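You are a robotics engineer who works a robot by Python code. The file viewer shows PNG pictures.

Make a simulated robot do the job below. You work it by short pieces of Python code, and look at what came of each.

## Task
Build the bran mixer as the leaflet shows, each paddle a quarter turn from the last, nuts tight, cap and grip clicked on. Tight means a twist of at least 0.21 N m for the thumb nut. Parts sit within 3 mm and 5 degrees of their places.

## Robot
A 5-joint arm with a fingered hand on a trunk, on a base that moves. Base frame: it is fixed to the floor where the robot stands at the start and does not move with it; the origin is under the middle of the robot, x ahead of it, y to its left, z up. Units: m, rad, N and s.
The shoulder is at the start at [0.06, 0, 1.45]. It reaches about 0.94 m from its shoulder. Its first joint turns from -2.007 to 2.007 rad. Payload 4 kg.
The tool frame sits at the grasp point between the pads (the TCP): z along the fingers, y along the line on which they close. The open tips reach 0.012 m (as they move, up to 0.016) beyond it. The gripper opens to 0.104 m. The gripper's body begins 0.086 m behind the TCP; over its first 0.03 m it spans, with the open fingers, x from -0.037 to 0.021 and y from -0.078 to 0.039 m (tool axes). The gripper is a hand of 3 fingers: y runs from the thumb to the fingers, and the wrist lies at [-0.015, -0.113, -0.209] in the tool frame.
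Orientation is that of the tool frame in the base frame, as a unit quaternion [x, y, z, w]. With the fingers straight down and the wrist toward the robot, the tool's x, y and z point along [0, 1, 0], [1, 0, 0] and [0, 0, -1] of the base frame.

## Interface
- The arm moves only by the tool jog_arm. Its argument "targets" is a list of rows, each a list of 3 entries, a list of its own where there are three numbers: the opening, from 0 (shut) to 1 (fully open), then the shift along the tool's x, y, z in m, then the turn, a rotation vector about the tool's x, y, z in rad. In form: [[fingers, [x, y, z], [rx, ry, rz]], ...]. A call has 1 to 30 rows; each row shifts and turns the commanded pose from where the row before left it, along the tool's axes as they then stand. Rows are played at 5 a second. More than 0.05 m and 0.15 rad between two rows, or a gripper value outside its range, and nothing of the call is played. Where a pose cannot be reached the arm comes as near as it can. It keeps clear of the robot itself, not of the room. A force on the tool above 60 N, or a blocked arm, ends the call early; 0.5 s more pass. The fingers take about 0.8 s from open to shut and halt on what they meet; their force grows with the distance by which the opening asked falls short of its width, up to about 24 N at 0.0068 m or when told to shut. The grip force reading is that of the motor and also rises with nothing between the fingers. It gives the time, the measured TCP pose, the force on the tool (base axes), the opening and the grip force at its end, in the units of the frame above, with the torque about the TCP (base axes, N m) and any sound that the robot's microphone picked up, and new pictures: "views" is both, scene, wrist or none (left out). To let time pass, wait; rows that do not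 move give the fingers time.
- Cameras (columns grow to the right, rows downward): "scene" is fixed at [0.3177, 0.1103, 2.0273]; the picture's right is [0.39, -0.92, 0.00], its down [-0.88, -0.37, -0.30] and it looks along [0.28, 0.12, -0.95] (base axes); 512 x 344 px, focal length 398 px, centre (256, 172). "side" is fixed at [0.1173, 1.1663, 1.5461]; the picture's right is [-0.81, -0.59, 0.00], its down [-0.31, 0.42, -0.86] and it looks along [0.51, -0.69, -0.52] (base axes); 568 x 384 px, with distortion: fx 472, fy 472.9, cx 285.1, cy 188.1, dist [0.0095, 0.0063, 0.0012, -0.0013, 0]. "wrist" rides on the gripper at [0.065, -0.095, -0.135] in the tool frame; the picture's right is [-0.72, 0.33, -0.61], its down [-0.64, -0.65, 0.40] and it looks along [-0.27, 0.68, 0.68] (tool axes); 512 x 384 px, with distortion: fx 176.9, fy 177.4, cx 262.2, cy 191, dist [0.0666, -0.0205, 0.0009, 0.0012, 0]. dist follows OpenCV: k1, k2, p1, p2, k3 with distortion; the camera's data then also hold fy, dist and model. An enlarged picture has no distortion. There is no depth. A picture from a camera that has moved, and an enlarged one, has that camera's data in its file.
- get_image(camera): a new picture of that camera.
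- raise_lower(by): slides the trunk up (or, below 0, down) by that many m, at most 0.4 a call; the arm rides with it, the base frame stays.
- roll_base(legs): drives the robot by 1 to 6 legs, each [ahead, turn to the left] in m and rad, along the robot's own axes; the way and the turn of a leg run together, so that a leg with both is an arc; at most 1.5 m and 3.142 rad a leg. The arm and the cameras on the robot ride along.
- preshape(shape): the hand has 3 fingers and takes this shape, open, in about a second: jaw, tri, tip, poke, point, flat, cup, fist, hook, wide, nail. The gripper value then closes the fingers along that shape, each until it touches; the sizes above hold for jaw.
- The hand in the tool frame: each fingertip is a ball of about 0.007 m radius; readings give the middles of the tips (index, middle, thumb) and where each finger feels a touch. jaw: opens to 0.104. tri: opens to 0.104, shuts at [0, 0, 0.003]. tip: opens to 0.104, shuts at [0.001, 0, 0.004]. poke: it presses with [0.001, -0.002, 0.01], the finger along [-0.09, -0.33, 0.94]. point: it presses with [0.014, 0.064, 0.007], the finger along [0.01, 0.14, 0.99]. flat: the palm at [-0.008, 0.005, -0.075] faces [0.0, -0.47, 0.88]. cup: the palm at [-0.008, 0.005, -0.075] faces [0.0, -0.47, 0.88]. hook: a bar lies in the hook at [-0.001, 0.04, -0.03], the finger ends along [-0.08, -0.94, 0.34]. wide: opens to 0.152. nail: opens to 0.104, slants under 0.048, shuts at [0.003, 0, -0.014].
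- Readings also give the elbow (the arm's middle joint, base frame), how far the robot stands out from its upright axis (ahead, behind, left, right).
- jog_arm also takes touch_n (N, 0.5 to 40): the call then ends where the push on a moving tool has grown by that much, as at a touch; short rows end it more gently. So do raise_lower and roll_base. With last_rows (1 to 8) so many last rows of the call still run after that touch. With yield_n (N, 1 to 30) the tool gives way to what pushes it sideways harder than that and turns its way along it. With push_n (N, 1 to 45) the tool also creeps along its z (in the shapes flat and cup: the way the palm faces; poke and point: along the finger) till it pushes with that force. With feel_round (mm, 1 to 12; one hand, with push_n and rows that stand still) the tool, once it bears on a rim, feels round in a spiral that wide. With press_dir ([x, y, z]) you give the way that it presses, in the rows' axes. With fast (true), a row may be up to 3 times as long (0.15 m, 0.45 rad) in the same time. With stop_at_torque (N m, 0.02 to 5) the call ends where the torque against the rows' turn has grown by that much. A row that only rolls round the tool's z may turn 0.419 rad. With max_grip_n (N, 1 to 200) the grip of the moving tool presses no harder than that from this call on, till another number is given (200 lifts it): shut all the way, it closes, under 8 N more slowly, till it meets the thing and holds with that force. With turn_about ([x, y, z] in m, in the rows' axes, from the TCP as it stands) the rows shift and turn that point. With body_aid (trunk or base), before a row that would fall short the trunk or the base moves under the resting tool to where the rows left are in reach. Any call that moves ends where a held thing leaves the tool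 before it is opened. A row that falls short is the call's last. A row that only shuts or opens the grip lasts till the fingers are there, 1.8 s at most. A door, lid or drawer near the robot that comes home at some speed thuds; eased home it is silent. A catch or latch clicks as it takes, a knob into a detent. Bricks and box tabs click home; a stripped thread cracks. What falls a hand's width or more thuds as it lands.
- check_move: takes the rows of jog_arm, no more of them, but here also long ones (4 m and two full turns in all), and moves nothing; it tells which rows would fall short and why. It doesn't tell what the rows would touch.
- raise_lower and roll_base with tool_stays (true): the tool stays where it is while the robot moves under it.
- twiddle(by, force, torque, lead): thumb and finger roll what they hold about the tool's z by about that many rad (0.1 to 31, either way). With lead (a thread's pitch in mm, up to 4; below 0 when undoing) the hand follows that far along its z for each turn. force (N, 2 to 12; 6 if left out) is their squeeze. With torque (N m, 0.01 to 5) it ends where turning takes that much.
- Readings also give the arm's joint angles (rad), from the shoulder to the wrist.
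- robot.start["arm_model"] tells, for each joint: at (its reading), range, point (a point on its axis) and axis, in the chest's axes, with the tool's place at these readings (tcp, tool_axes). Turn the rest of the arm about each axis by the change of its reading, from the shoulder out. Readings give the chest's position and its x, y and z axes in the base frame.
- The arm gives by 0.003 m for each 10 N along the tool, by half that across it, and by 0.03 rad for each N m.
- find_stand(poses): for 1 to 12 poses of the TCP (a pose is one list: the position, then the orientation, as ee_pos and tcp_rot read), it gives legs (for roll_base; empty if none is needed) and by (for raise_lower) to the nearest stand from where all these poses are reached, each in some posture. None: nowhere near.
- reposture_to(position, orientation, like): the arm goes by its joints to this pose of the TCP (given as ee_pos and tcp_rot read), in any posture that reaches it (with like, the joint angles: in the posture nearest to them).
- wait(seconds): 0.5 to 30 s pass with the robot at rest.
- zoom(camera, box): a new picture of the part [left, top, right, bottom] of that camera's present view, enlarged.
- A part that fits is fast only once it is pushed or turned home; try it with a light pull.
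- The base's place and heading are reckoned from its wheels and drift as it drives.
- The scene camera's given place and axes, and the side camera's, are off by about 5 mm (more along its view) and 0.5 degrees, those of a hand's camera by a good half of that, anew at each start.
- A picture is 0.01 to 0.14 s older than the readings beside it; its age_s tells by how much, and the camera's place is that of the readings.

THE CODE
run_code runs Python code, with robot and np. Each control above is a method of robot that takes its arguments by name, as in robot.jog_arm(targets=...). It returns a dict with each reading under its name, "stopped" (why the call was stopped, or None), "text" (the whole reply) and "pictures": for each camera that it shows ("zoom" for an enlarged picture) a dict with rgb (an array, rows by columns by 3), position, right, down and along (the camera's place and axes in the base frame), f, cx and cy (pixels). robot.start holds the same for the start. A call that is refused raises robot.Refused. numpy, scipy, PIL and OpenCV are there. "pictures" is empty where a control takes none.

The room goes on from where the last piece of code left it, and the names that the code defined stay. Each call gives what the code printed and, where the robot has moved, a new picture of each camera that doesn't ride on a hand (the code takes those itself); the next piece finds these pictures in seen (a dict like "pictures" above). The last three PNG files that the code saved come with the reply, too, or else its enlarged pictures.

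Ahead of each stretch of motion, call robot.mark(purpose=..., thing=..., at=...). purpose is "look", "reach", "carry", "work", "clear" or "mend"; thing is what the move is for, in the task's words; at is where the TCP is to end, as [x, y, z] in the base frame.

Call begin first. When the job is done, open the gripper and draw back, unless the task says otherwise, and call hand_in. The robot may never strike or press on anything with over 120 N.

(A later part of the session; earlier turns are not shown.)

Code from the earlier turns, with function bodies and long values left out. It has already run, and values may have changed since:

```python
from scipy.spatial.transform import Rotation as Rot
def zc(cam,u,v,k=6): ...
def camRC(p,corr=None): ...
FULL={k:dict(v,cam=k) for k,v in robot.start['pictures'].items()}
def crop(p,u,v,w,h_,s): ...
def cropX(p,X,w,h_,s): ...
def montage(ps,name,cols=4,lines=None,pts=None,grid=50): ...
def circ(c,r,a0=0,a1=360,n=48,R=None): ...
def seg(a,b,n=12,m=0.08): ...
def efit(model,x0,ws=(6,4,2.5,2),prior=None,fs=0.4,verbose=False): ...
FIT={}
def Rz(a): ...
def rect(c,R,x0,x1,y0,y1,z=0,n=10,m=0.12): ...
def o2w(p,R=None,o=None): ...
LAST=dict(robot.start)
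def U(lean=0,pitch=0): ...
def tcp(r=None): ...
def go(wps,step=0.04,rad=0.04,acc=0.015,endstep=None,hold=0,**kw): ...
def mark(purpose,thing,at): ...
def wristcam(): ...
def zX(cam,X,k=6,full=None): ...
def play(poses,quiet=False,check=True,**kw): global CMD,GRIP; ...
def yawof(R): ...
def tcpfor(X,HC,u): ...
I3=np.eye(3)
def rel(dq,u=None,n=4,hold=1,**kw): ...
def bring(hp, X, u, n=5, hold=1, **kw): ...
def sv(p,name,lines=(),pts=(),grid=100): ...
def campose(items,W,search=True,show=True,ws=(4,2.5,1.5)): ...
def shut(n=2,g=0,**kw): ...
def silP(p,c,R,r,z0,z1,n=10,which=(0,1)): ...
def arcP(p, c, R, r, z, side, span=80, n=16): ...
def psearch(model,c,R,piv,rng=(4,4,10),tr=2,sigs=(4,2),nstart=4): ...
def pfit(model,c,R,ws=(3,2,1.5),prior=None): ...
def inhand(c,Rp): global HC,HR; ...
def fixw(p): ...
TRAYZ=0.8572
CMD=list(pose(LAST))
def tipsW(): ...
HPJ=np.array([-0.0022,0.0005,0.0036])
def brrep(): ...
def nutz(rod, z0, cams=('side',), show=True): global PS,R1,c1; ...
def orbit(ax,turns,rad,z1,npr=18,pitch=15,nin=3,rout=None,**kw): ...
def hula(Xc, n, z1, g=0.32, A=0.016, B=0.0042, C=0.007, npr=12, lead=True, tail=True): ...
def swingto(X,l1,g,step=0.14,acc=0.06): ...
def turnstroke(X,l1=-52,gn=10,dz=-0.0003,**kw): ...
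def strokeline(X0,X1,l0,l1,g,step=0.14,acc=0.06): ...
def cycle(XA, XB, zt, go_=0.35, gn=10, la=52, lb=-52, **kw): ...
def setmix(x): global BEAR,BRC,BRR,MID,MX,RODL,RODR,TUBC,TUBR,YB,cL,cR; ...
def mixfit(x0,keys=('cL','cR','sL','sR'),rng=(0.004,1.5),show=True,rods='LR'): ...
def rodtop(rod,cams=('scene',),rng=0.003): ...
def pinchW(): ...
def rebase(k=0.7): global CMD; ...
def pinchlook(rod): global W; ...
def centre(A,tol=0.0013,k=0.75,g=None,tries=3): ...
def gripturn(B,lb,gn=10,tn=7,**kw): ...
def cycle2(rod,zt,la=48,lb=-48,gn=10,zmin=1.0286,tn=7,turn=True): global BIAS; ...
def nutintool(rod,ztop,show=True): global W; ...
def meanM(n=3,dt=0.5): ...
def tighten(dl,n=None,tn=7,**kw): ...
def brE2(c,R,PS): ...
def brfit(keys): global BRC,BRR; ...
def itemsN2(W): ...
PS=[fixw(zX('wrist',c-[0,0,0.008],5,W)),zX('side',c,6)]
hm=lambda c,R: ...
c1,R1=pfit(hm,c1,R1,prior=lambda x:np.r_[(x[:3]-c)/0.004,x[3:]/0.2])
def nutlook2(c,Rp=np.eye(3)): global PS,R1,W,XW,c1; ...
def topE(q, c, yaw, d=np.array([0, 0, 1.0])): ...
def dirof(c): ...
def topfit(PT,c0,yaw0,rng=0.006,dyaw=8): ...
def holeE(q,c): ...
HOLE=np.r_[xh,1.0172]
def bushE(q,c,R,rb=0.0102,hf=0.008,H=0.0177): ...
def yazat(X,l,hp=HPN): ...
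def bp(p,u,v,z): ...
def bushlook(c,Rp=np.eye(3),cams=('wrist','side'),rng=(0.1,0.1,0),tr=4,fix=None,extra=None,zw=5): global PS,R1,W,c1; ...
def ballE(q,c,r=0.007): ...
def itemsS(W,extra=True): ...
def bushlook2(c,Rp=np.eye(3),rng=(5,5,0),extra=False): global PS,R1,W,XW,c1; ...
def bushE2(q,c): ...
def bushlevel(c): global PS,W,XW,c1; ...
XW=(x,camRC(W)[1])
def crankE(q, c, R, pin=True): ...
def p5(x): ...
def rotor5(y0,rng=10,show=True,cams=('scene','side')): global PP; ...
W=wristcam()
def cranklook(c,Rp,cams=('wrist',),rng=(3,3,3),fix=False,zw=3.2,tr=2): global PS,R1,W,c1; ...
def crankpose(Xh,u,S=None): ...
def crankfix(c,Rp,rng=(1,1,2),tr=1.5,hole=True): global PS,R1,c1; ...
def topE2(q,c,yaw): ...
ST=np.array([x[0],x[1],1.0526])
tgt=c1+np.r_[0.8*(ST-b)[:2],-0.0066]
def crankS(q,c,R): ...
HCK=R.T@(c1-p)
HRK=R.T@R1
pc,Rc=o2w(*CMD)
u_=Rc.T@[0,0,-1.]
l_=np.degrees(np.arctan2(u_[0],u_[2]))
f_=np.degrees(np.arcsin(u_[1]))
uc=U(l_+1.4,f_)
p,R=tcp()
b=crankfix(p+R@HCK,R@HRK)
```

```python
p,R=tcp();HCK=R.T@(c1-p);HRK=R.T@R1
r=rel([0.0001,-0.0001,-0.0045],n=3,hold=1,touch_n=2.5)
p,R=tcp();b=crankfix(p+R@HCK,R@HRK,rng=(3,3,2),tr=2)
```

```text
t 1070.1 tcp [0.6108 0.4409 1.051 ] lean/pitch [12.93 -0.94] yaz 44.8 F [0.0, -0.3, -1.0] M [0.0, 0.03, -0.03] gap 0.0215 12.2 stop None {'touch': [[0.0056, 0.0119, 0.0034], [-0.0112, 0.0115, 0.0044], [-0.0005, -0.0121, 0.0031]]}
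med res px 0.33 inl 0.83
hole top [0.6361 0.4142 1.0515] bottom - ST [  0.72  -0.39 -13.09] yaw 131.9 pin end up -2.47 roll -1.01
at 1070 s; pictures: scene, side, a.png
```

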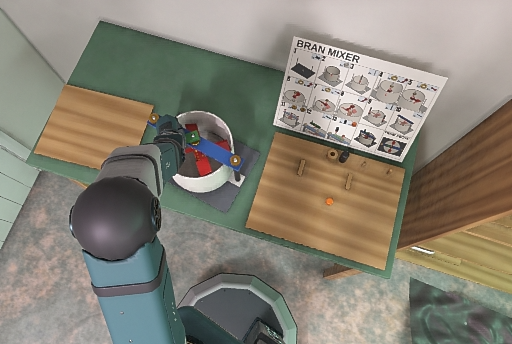

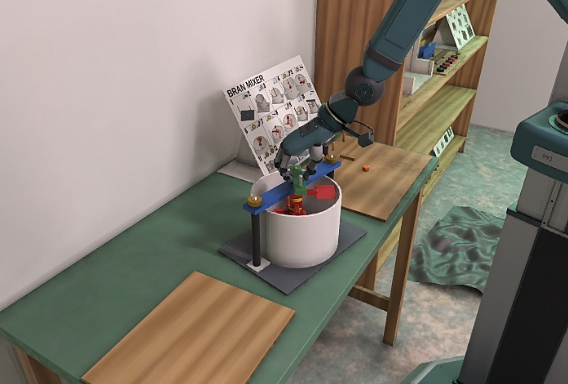

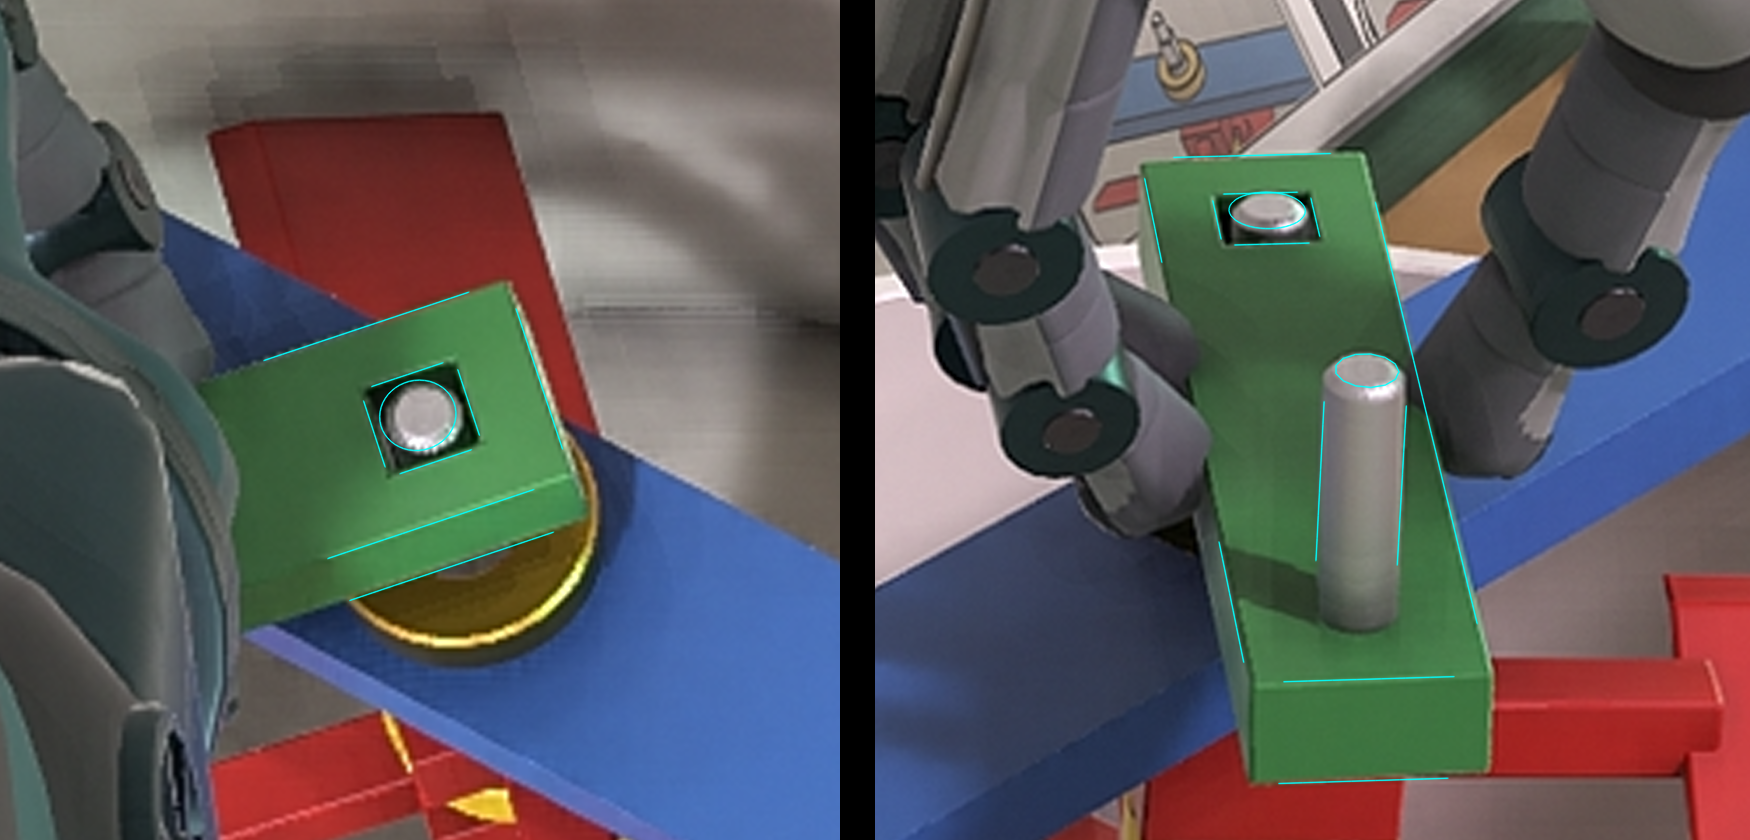

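```python
p,R=tcp();HCK=R.T@(c1-p);HRK=R.T@R1
pc,Rc=o2w(*CMD);u_=Rc.T@[0,0,-1.];l_=np.degrees(np.arctan2(u_[0],u_[2]));f_=np.degrees(np.arcsin(u_[1]))
uc=U(l_-0.6,f_)
r=bring(HCK,c1+np.array([-0.0003,0.0002,-0.0108]),uc,n=6,hold=1,touch_n=2.5)
p,R=tcp();b=crankfix(p+R@HCK,R@HRK,rng=(3,3,2),tr=2)
```

```text
t 1071.7 tcp [0.6098 0.44   1.0405] lean/pitch [12.69 -1.27] yaz 44.32 F [-0.5, 0.4, -0.4] M [-0.02, -0.03, 0.01] gap 0.0215 12.3 stop None {'touch': [[0.0064, 0.012, 0.0028], [-0.0113, 0.0128, 0.0039], [-0.0002, -0.0119, 0.0036]]}
med res px 0.38 inl 0.65
hole top [0.6362 0.4133 1.0423] bottom - ST [  0.8   -1.68 -22.29] yaw 132.13 pin end up -3.96 roll 0.14
at 1072 s; pictures: scene, side, a.png
```

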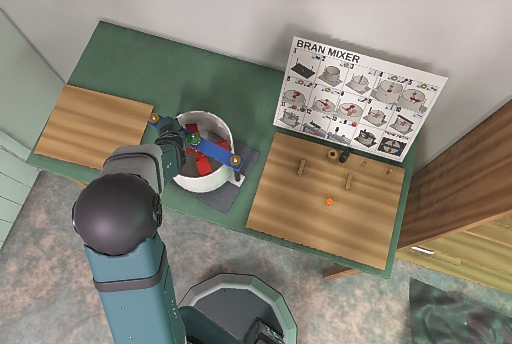

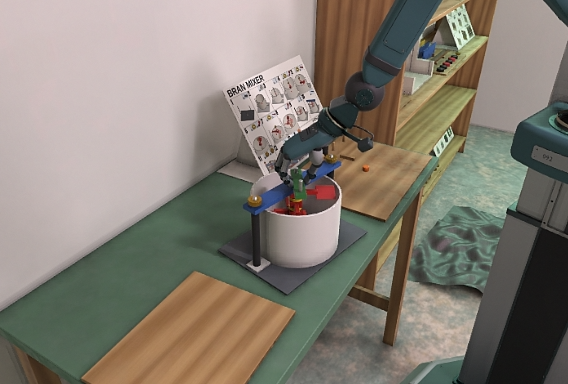

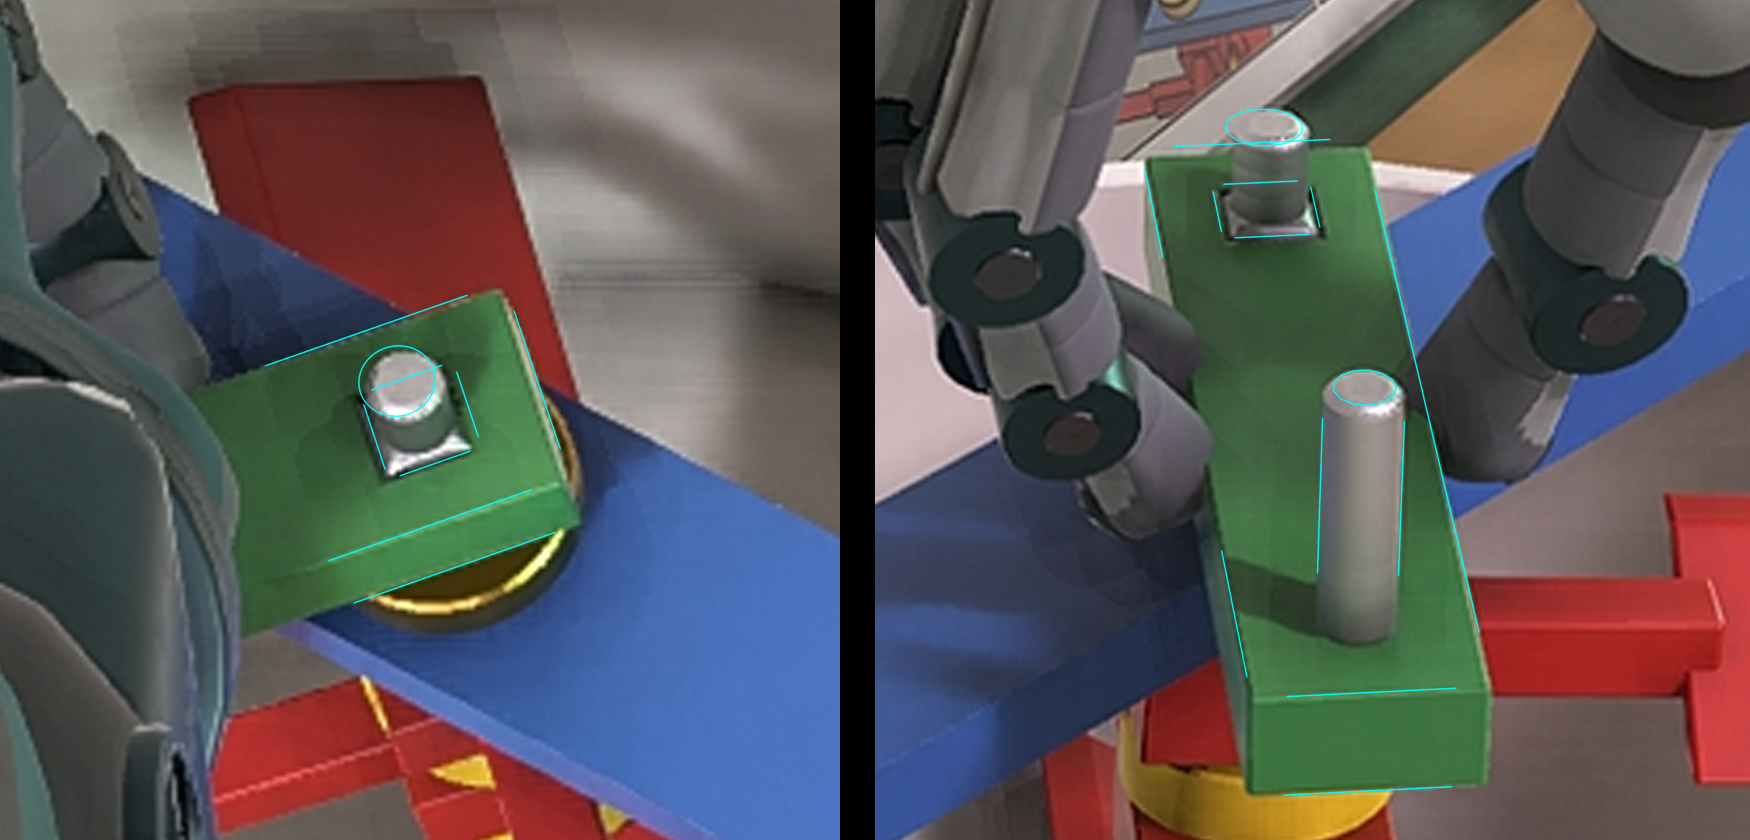

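```python
b=crankfix(np.array([0.6357,0.4140,1.0412]),Rz(np.radians(132))@Rot.from_euler('y',np.radians(2.5)).as_matrix(),rng=(1,1,1),tr=1)
p,R=tcp();HCK=R.T@(c1-p);HRK=R.T@R1
r=rel([0,0,-0.001],n=1,hold=2,touch_n=3)
b=crankfix(c1,R1,rng=(1,1,1),tr=1)
```

```text
med res px 0.41 inl 0.65
hole top [0.6361 0.4134 1.0423] bottom - ST [  0.79  -1.57 -22.23] yaw 132.03 pin end up -3.95 roll -0.3
t 1072.5 tcp [0.6102 0.4418 1.0403] lean/pitch [12.58 -1.22] yaz 44.35 F [0.2, -0.4, 1.3] M [-0.02, 0.0, -0.01] gap 0.0215 11.5 stop None {'touch': [[0.0056, 0.0123, 0.0017], [-0.0105, 0.0123, 0.0043], [-0.0008, -0.0121, 0.0036]]}
med res px 0.33 inl 0.64
hole top [0.6369 0.4146 1.0423] bottom - ST [  1.6   -0.59 -22.25] yaw 132.45 pin end up -4.85 roll 0.46
at 1073 s; pictures: scene, side, a.png
```

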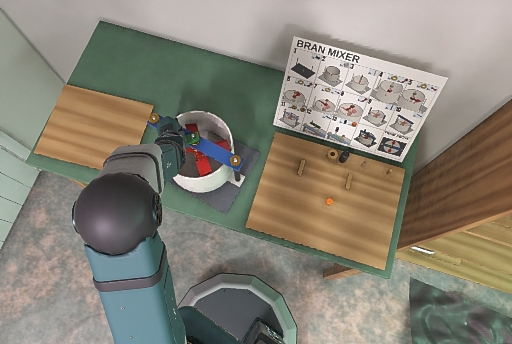

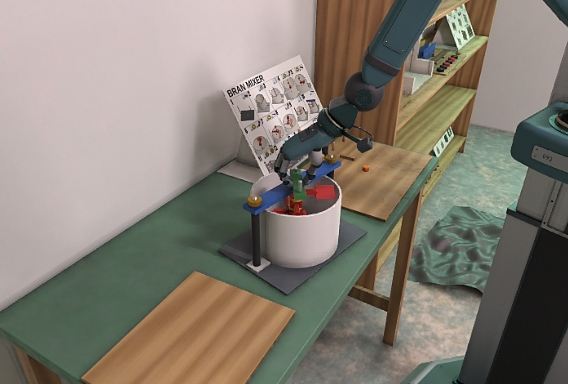

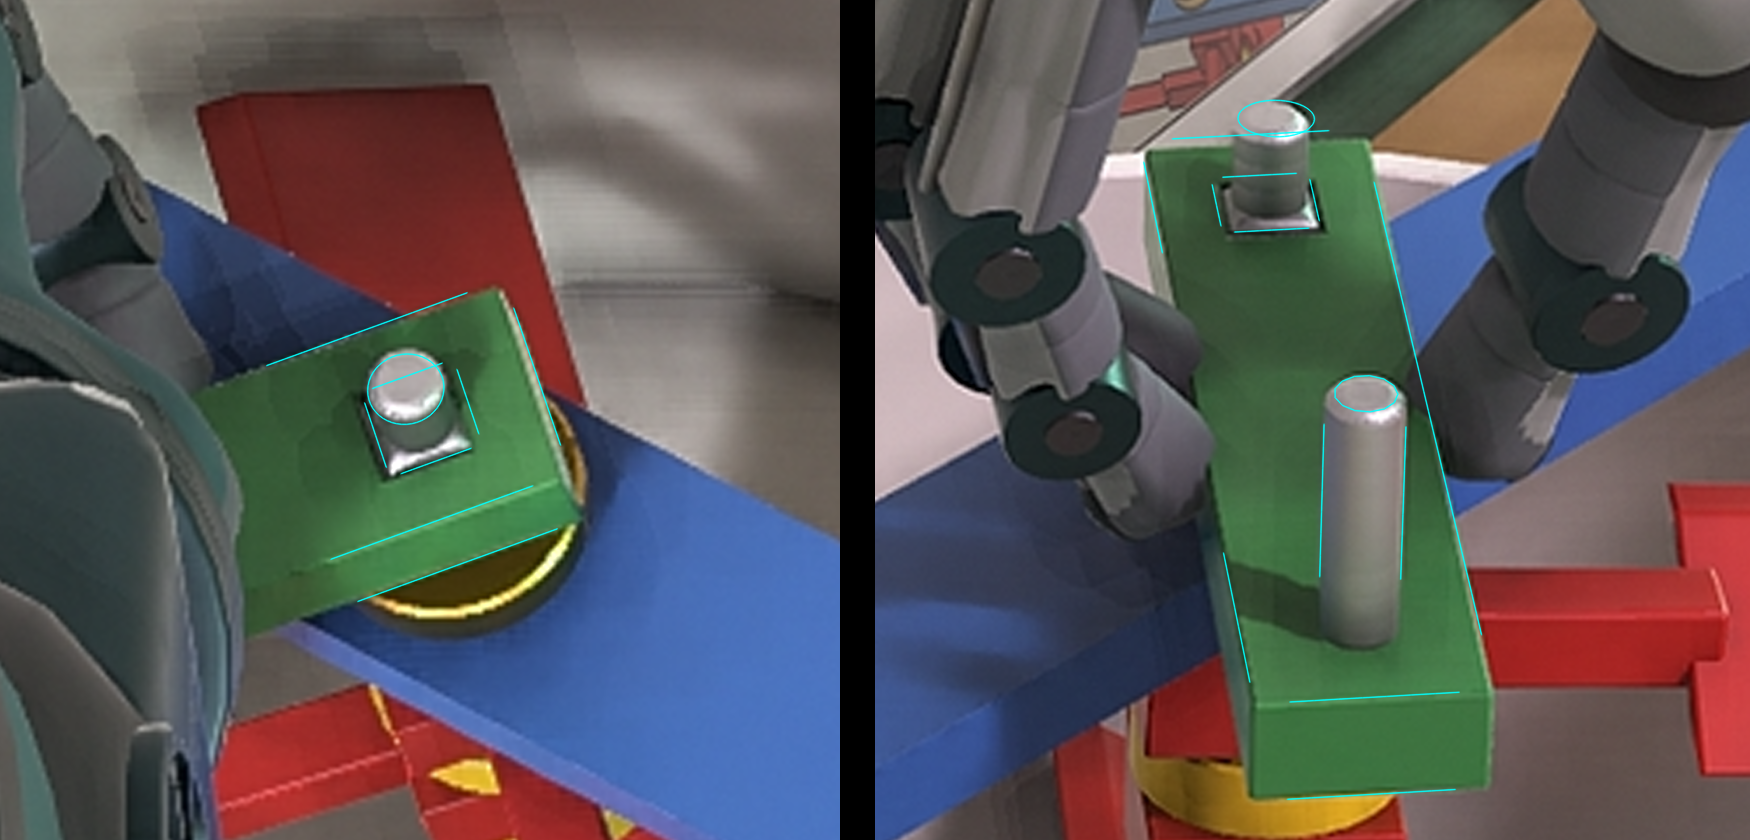

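```python
pc,Rc=o2w(*CMD);u_=Rc.T@[0,0,-1.]
mark('clear','crank',pc+[0.004,-0.015,0.052])
r=play([(0,pc+[0,0,0.0012],Rc),(0.38,pc+[0,0,0.0012],Rc)],check=False,quiet=True)
r=go([(pc+[0,0,0.03],u_,0.38),(pc+[0.008,-0.025,0.058],U(8,-1),0.38)],step=0.022,rad=0.02,acc=0.007,endstep=0.014)
def crankrest(y0,cams=('side','wrist','scene'),t0=4.0):
    global W,XW,PS,c1,R1
    c=np.array([HOLE[0]+0.0003,HOLE[1],1.0416]);Rp=Rz(np.radians(y0))@Rot.from_euler('y',np.radians(t0)).as_matrix()
    PS=[]
    for k in cams:
        if k=='wrist':
            W=wristcam();x=campose(itemsS(W,False),W,search=2,show=False);XW=(x,camRC(W)[1]);PS.append(fixw(zX('wrist',c+Rp@[0.04,0,0],3,W)))
        else:PS.append(zX(k,c+Rp@[0.04,0,0],6))
    hm=lambda c,R:[(q,Q) for q in PS for Q in crankE(q,c,R)]
    c1,R1=psearch(hm,c,Rp,c,rng=(2,2,4),tr=1,nstart=2);c1,R1=pfit(hm,c1,R1,ws=(2,1.5),prior=lambda x:np.r_[(x[:3]-c)/0.002,x[3:]/0.05])
    montage([crop(q,256,185,420,340,1.5) for q in PS],'a.png',cols=3,grid=0,lines={i:crankE(q,c1,R1) for i,q in enumerate(PS)})
    print('hole top',c1.round(4),'yaw',np.degrees(yawof(R1)).round(2),'pin end up',np.degrees(R1[2,0]).round(2),'roll',np.degrees(R1[2,1]).round(2))
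crankrest(132.5,cams=('side','wrist'))
cc=np.array([*FIT['cap'][:2],0.8721]);cg=np.array([*FIT['grip'][:2],0.9072])
montage([cropX(zX(k,c,6),c-[0,0,d],110,130,4) for c,d in((cc,0.007),(cg,0.025)) for k in('scene','side')],'b.png',cols=4,grid=0)
L13=bp(FULL['scene'],337,135,0.88)
sv(crop(zc('scene',335,132,6),256,172,400,300,3),'c.png',grid=0)
```

```text
t 1076.0 tcp [0.6174 0.4168 1.0969] lean/pitch [ 8.04 -0.94] yaz 35.42 F [0.6, -0.1, 0.1] M [0.0, -0.01, -0.02] gap 0.0402 0.0 stop None {}
med res px 0.5 inl 0.63
camera shift mm [-1.931   6.3117 -3.4632] rot deg [-0.6509 -1.2991 -0.5781]
med res px 0.44 inl 0.65
hole top [0.6342 0.4163 1.0429] yaw 132.38 pin end up -4.31 roll 0.47
at 1076 s; pictures: scene, side, a.png, b.png, c.png
```

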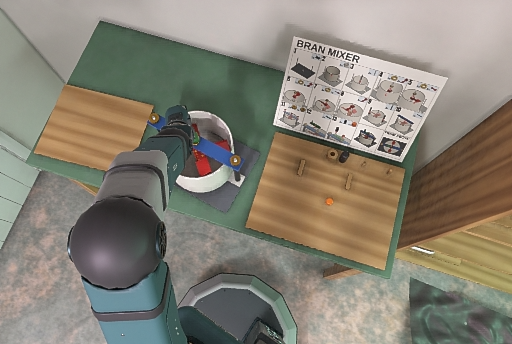

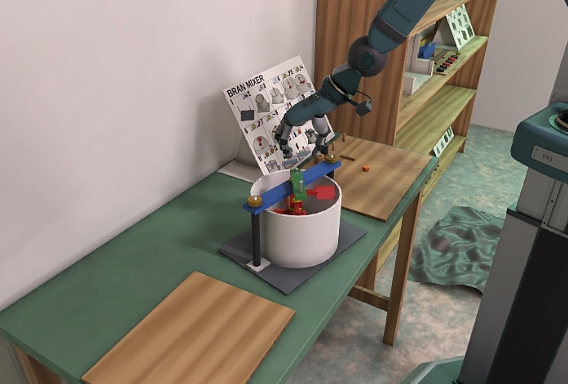

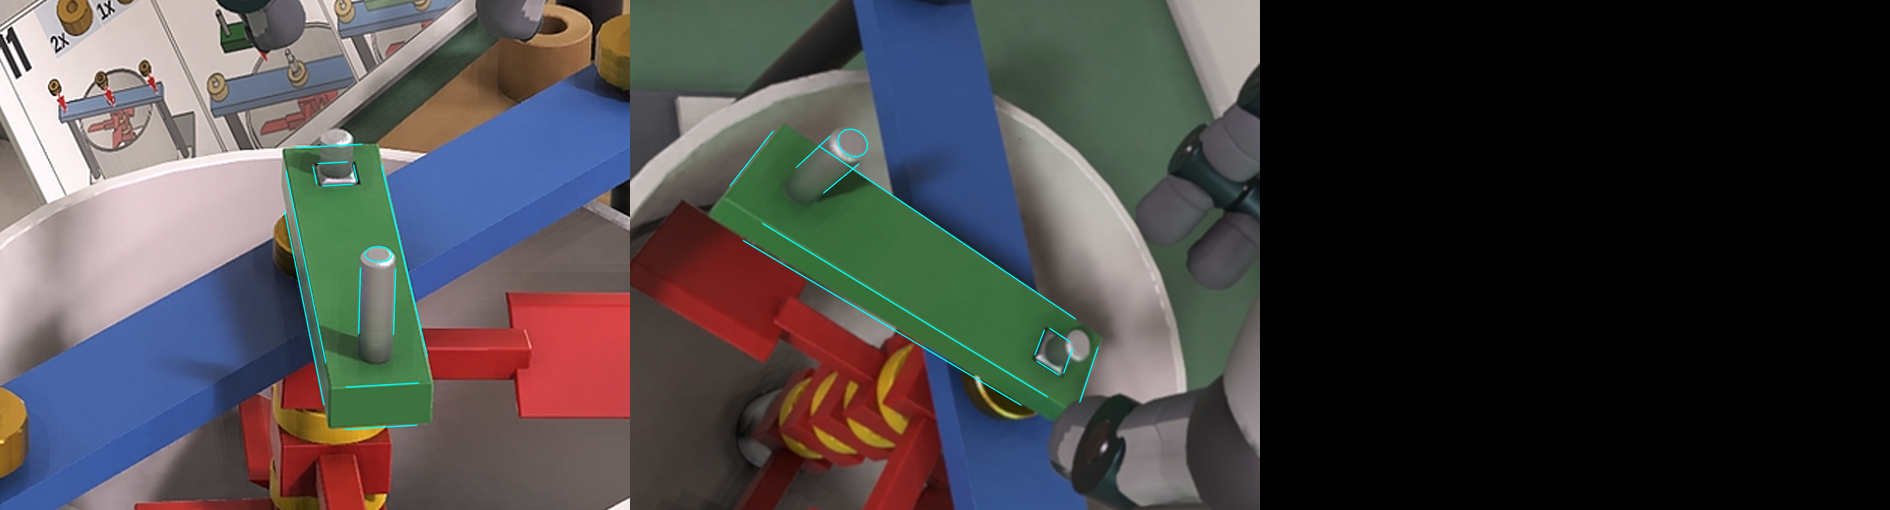

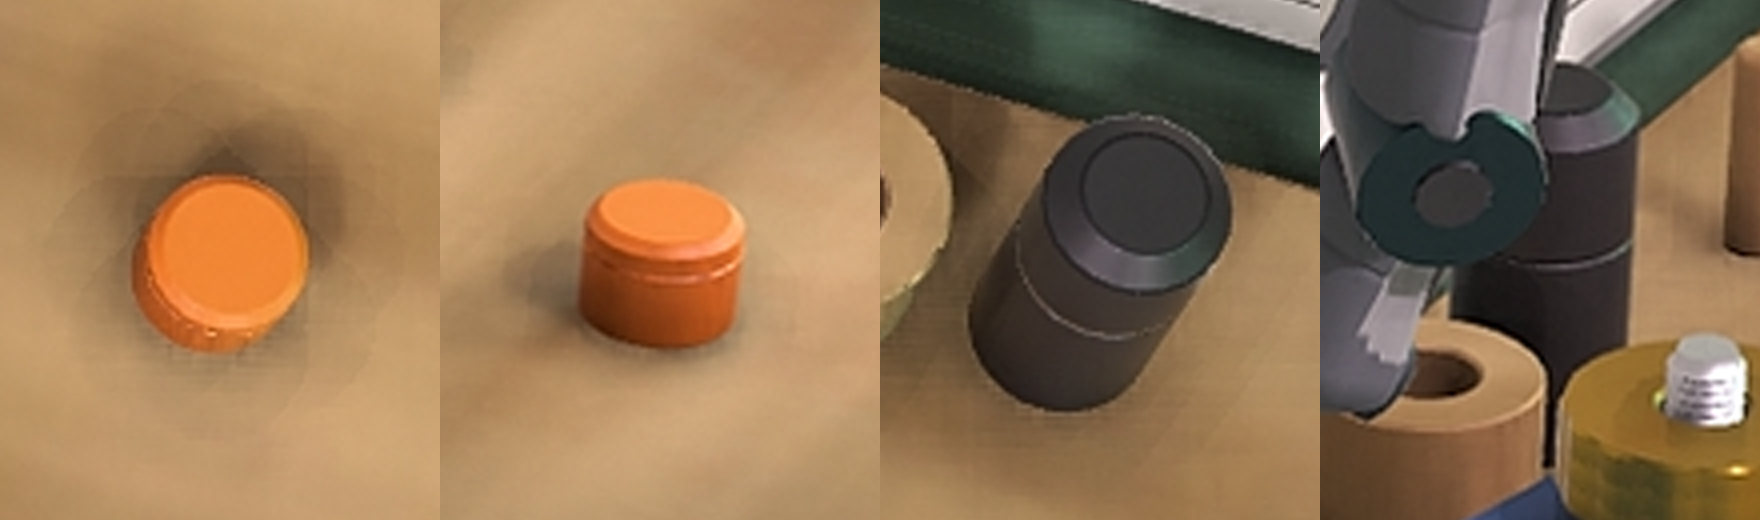

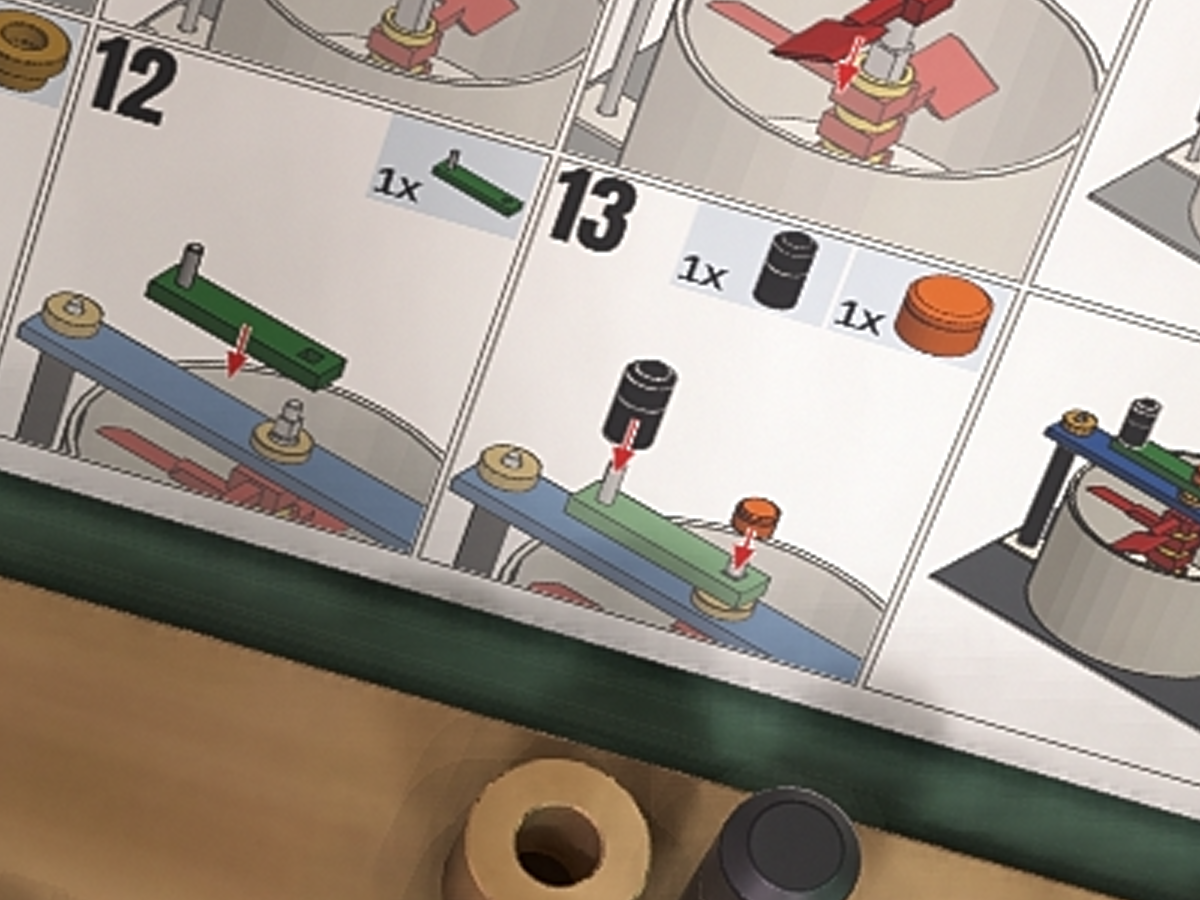

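```python
scz=zc('scene',340,192,6);sv(crop(scz,256,172,512,344,1.5),'c.png',grid=100)
u0=U(0,0)
XC=np.array([cc[0],cc[1],TRAYZ+0.0092]);qc=tcpfor(XC,HPJ,u0)
mark('reach','cap',qc)
r=go([([0.635,0.27,1.10],U(4,0),0.36),(qc+[-0.003,0.03,0.09],u0,0.33),(qc+[0,0,0.028],u0,0.33)],step=0.046,rad=0.08,acc=0.016,endstep=0.008,hold=1)
def capE(q,c,R,H=0.015):
    return [circ(c,0.0085,n=28,R=R),arcP(q,c,R,0.0098,-H,1,70),arcP(q,c,R,0.010,-0.0047,1,70)]+silP(q,c,R,0.010,-H+0.001,-0.003,6)
W=wristcam();w=zX('wrist',cc,5,W);sd=zX('side',cc,6)
x=efit(lambda x:[(w,Q) for Q in capE(w,np.array([x[0],x[1],0.8721]),I3)],cc[:2],ws=(6,4,2.5,1.5),verbose=True);print(x,cc)
ccw=np.r_[x,0.8721]
montage([crop(w,256,192,512,384,1.8),cropX(sd,cc+[0,0,0.01],200,170,4)],'a.png',cols=2,grid=0,lines={0:capE(w,ccw,I3),1:capE(sd,cc,I3)+[ballE(sd,t) for t in tipsW()]})
print([t.round(4) for t in tipsW()])
```

```text
t 1079.2 tcp [0.6603 0.0069 0.8975] lean/pitch [0.03 0.16] yaz -20.08 F [-0.4, 0.4, -0.2] M [0.0, -0.01, 0.0] gap 0.0353 0.0 stop None {}
med res px 0.31 inl 0.76
[0.6634 0.0042] [0.6622 0.0045 0.8721]
[array([0.6858, 0.0043, 0.8927]), array([ 0.6787, -0.0113,  0.8933]), array([0.6363, 0.0162, 0.8948])]
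at 1079 s; pictures: scene, side, c.png, a.png
```

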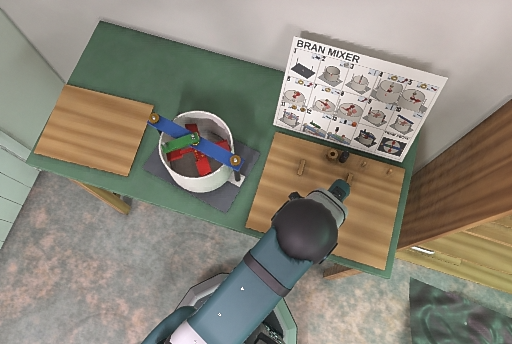

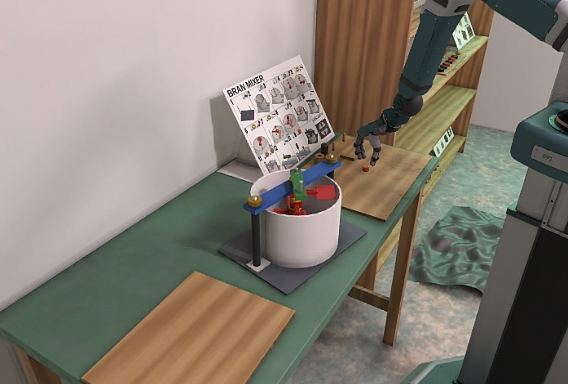

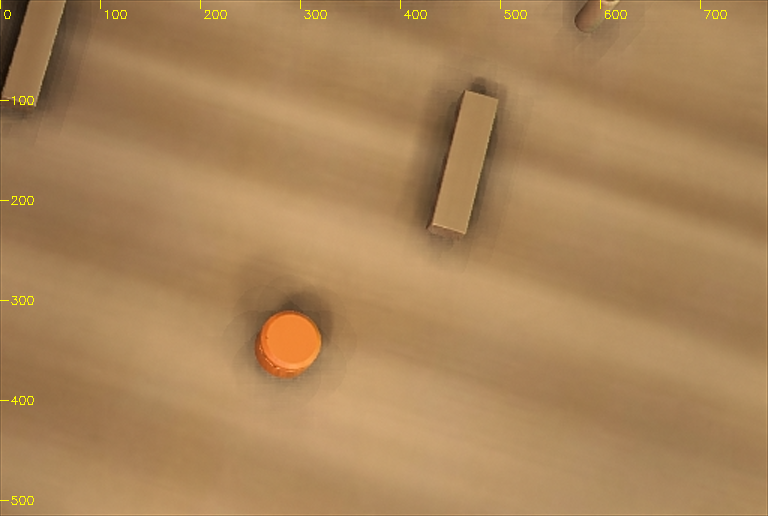

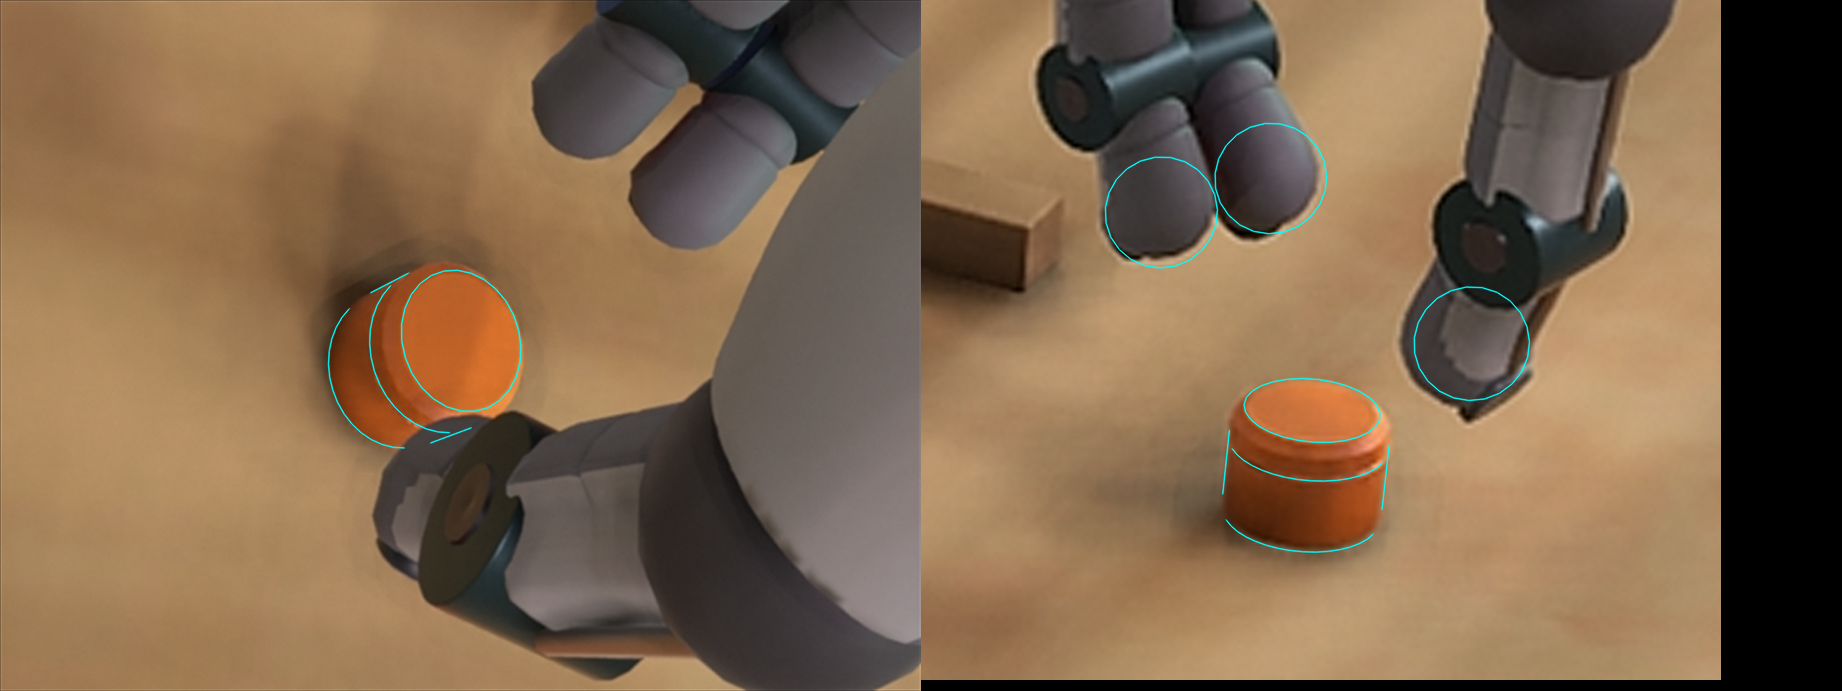

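```python
def crankF(q,c,R):
    P=lambda *v:c+R@np.array(v);v=(camRC(q)[1]-c)@R
    L=[seg(P(-0.0105,s*0.0119,0),P(0.086,s*0.0119,0),24) for s in(1,-1)]+[seg(P(0.0875,-0.01,0),P(0.0875,0.01,0),8),seg(P(-0.013,-0.011,0),P(-0.013,-0.005,0),5),seg(P(-0.013,0.005,0),P(-0.013,0.011,0),5)]
    if abs(v[1])>0.03:
        s=np.sign(v[1]);L.append(seg(P(0.02,s*0.012,-0.012),P(0.086,s*0.012,-0.012),20))
    if v[0]>0.1:L.append(seg(P(0.0875,-0.01,-0.012),P(0.0875,0.01,-0.012),8))
    return L
def pinE(q,c,R):
    P=lambda *v:c+R@np.array(v);return [circ(P(0.0755,0,0.028),0.0031,n=14,R=R)]+silP(q,P(0.0755,0,0),R,0.004,0.004,0.026,8)
def stE(q,c):return [circ(c,0.0031,n=16)]+silP(q,c,I3,0.004,-0.008,-0.0015,6)
m_=np.array([0.61,0.44,1.04]);PS=[zX('scene',m_,6),zX('side',m_,6)]
x=efit(lambda x:[(q,Q) for q in PS for Q in stE(q,np.array([x[0],x[1],1.0526]))],[0.6358,0.4143],ws=(3,2,1.5),verbose=True);ST=np.r_[x,1.0526];print('ST',ST)
def ckpose(x):return np.array(x[:3]),Rz(x[3])@Rot.from_euler('y',x[4]).as_matrix()@Rot.from_euler('x',x[5]).as_matrix()
x=efit(lambda x:[(q,Q) for q in PS for Q in crankF(q,*ckpose(x))+pinE(q,*ckpose(x))],[ST[0],ST[1],1.0414,np.radians(132.4),np.radians(4),0],ws=(2,1.5),verbose=True);XK=x;print(x[:3],np.degrees(x[3:]))
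montage([cropX(PS[0],m_,330,260,3),cropX(PS[1],m_,300,260,3)],'b.png',cols=2,grid=0,lines={i:crankF(q,*ckpose(x))+pinE(q,*ckpose(x))+stE(q,ST) for i,q in enumerate(PS)})
XC=np.array([0.6630,0.0043,TRAYZ+0.0092])
r=bring(HPJ,XC,u0,n=5,hold=1,touch_n=3)
p,R=tcp();print(R.T@(XC-p),[round(t[2]-TRAYZ,4) for t in tipsW()])
d=XC-(p+R@HPJ)
r=rel(0.7*d*(np.abs(d)>0.0008),n=1,hold=1,g=0,max_grip_n=9)
if LAST['finger_force']<6:r=shut(2,g=0)
print(LAST['fingertips'])
W=wristcam();w=zX('wrist',cc,6,W);sd=zX('side',cc,6)
montage([crop(w,256,192,512,384,1.8),cropX(sd,cc+[0,0,0.01],200,170,4)],'a.png',cols=2,grid=0)
```

```text
med res px 0.47 inl 0.57
ST [0.635  0.4148 1.0526]
med res px 0.27 inl 0.73
[0.6345 0.4154 1.0421] [132.1662   4.3438   0.4046]
t 1081.0 tcp [0.6622 0.0049 0.8705] lean/pitch [0.03 0.16] yaz -20.08 F [-0.5, 0.0, -0.2] M [0.04, 0.0, 0.0] gap 0.0353 0.1 stop None {}
[-0.0003  0.001   0.004 ] [np.float64(0.0085), np.float64(0.0091), np.float64(0.0106)]
t 1081.8 tcp [0.663  0.0073 0.8718] lean/pitch [0.03 0.16] yaz -20.08 F [-0.4, -0.4, 0.4] M [-0.02, 0.0, 0.0] gap 0.0194 0.1 stop None {}
t 1082.7 tcp [0.6629 0.0073 0.872 ] lean/pitch [0.03 0.16] yaz -20.08 F [0.2, 0.4, 1.2] M [0.0, -0.01, 0.0] gap 0.0122 6.0 stop None {'touch': [[0.0014, 0.0083, 0.0043], [-0.0082, 0.0089, 0.0031], [-0.0002, -0.0096, 0.0028]]}
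[[0.0068, 0.0121, 0.0035], [-0.01, 0.0117, 0.0044], [-0.0001, -0.016, 0.003]]
at 1083 s; pictures: scene, side, b.png, a.png
```

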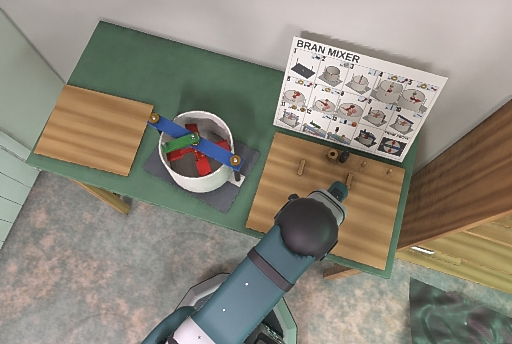

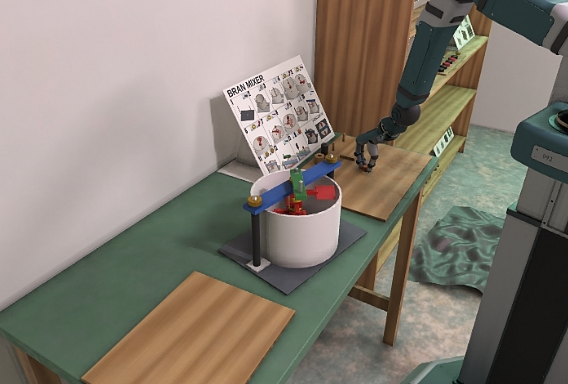

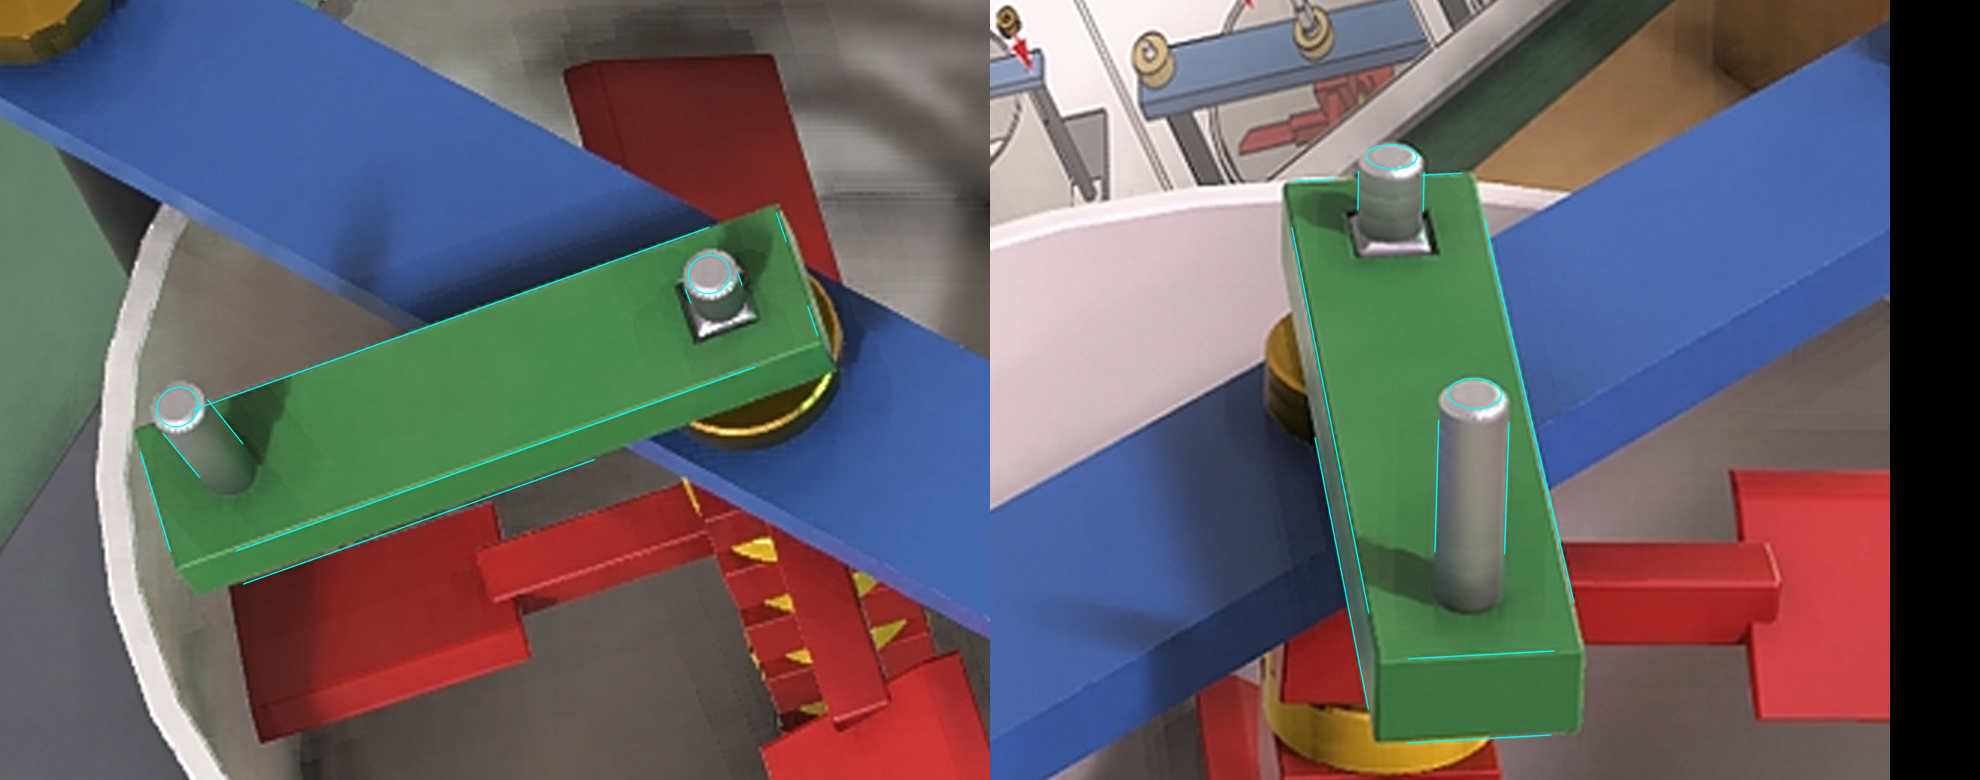

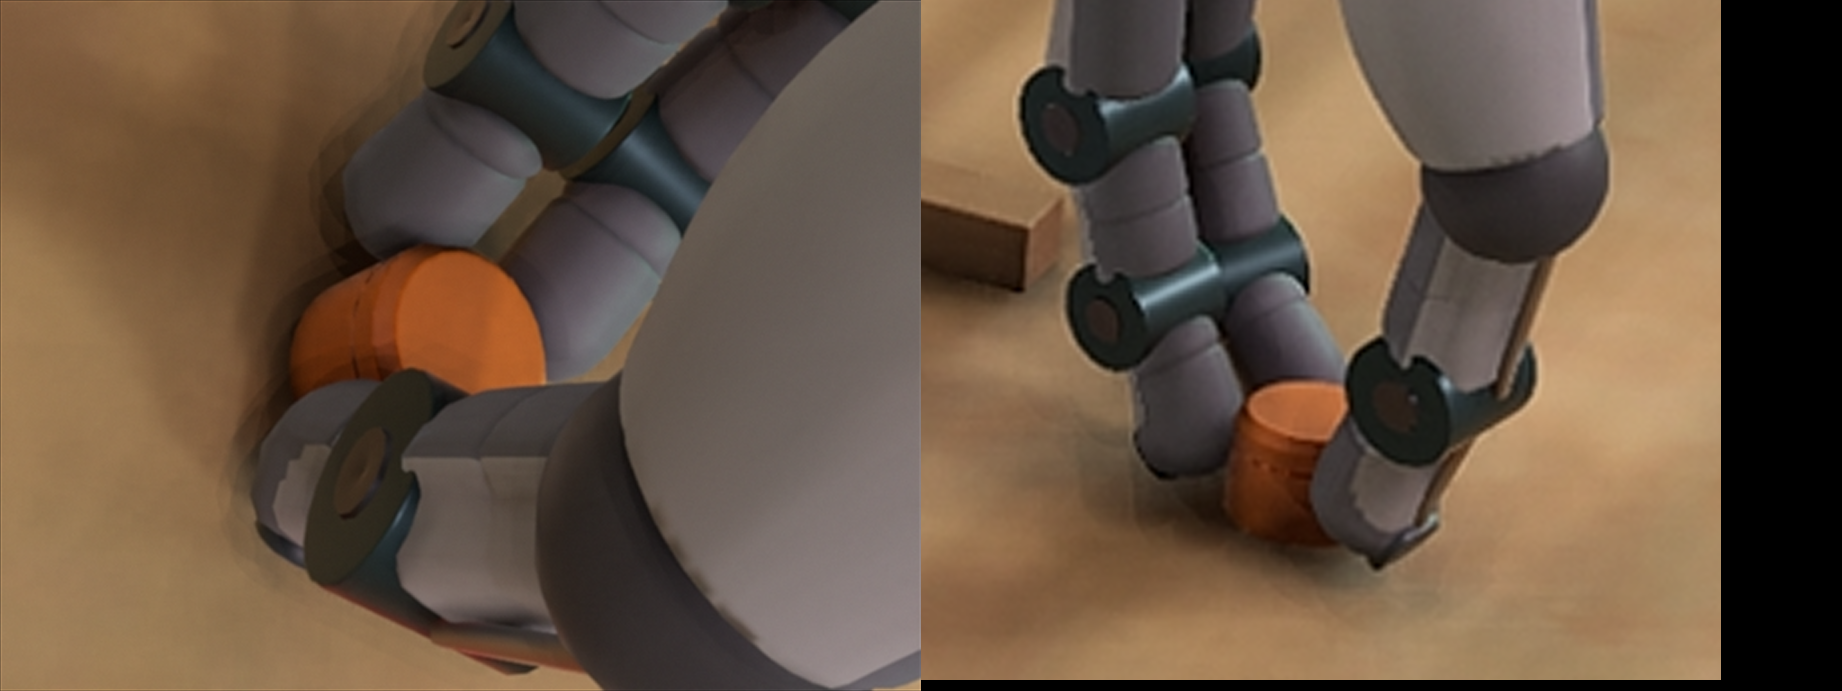

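```python
mark('carry','cap',[ST[0],ST[1],1.056])
p0=o2w(*CMD)[0];r=go([(p0+[0,0,0.012],u0),(p0+[-0.001,0.012,0.036],u0)],step=0.012,rad=0.006,acc=0.004,endstep=0.008);print(LAST['fingertips'])
def caplook(c,Rp=np.eye(3),rng=(8,8,0),fix=False,extra=None,cams=('wrist','side'),E=None,dz=0.008,zw=6,tr=2):
    global W,PS,c1,R1,XW
    E=E or capE
    W=wristcam()
    if fix:x=campose(fix(W),W,search=2,show=False);XW=(x,camRC(W)[1])
    PS=[(fixw(zX('wrist',c-[0,0,dz],zw,W)) if fix else zX('wrist',c-[0,0,dz],zw,W)) if k=='wrist' else zX(k,c,6) for k in cams]
    hm=lambda c,R:[(q,Q) for q in PS for Q in E(q,c,R)]
    c1,R1=psearch(hm,c,Rp,c,rng=rng,tr=tr,nstart=2);c1,R1=pfit(hm,c1,R1,ws=(2,1.5),prior=lambda x:np.r_[(x[:3]-c)/0.004,x[3:]/0.1])
    ims=[crop(q,256,192,512,384,1.8) if q['cam']=='wrist' else cropX(q,c1-[0,0,dz+0.004],230,192,3.6) for q in PS]
    montage(ims,'a.png',cols=2,lines={i:E(q,c1,R1)+(extra(q) if extra else []) for i,q in enumerate(PS)},grid=0)
    inhand(c1,R1);print('tilt',np.degrees(R1[:2,2]).round(2))
p,R=tcp();caplook(p+R@[-0.0022,-0.001,-0.0005])
```

```text
t 1084.2 tcp [0.662  0.0202 0.9069] lean/pitch [0.09 0.07] yaz -18.84 F [-0.3, -0.8, 0.4] M [-0.01, 0.0, 0.0] gap 0.0124 8.8 stop None {'touch': [[0.0029, 0.0077, 0.0021], [-0.008, 0.0075, 0.0037], [-0.0003, -0.0103, 0.0031]]}
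[[0.0056, 0.0116, 0.0028], [-0.0115, 0.0107, 0.0038], [0.0007, -0.0164, 0.003]]
med res px 0.31 inl 0.71
c [0.6608 0.0149 0.9066] up [-0.1004 -0.1082  0.989 ] yaw -0.43 | in hand [-0.0055  0.0005  0.0002] lean/pitch [7.85 3.51] yaw 18.41
tilt [-5.75 -6.2 ]
at 1084 s; pictures: scene, side, a.png
```

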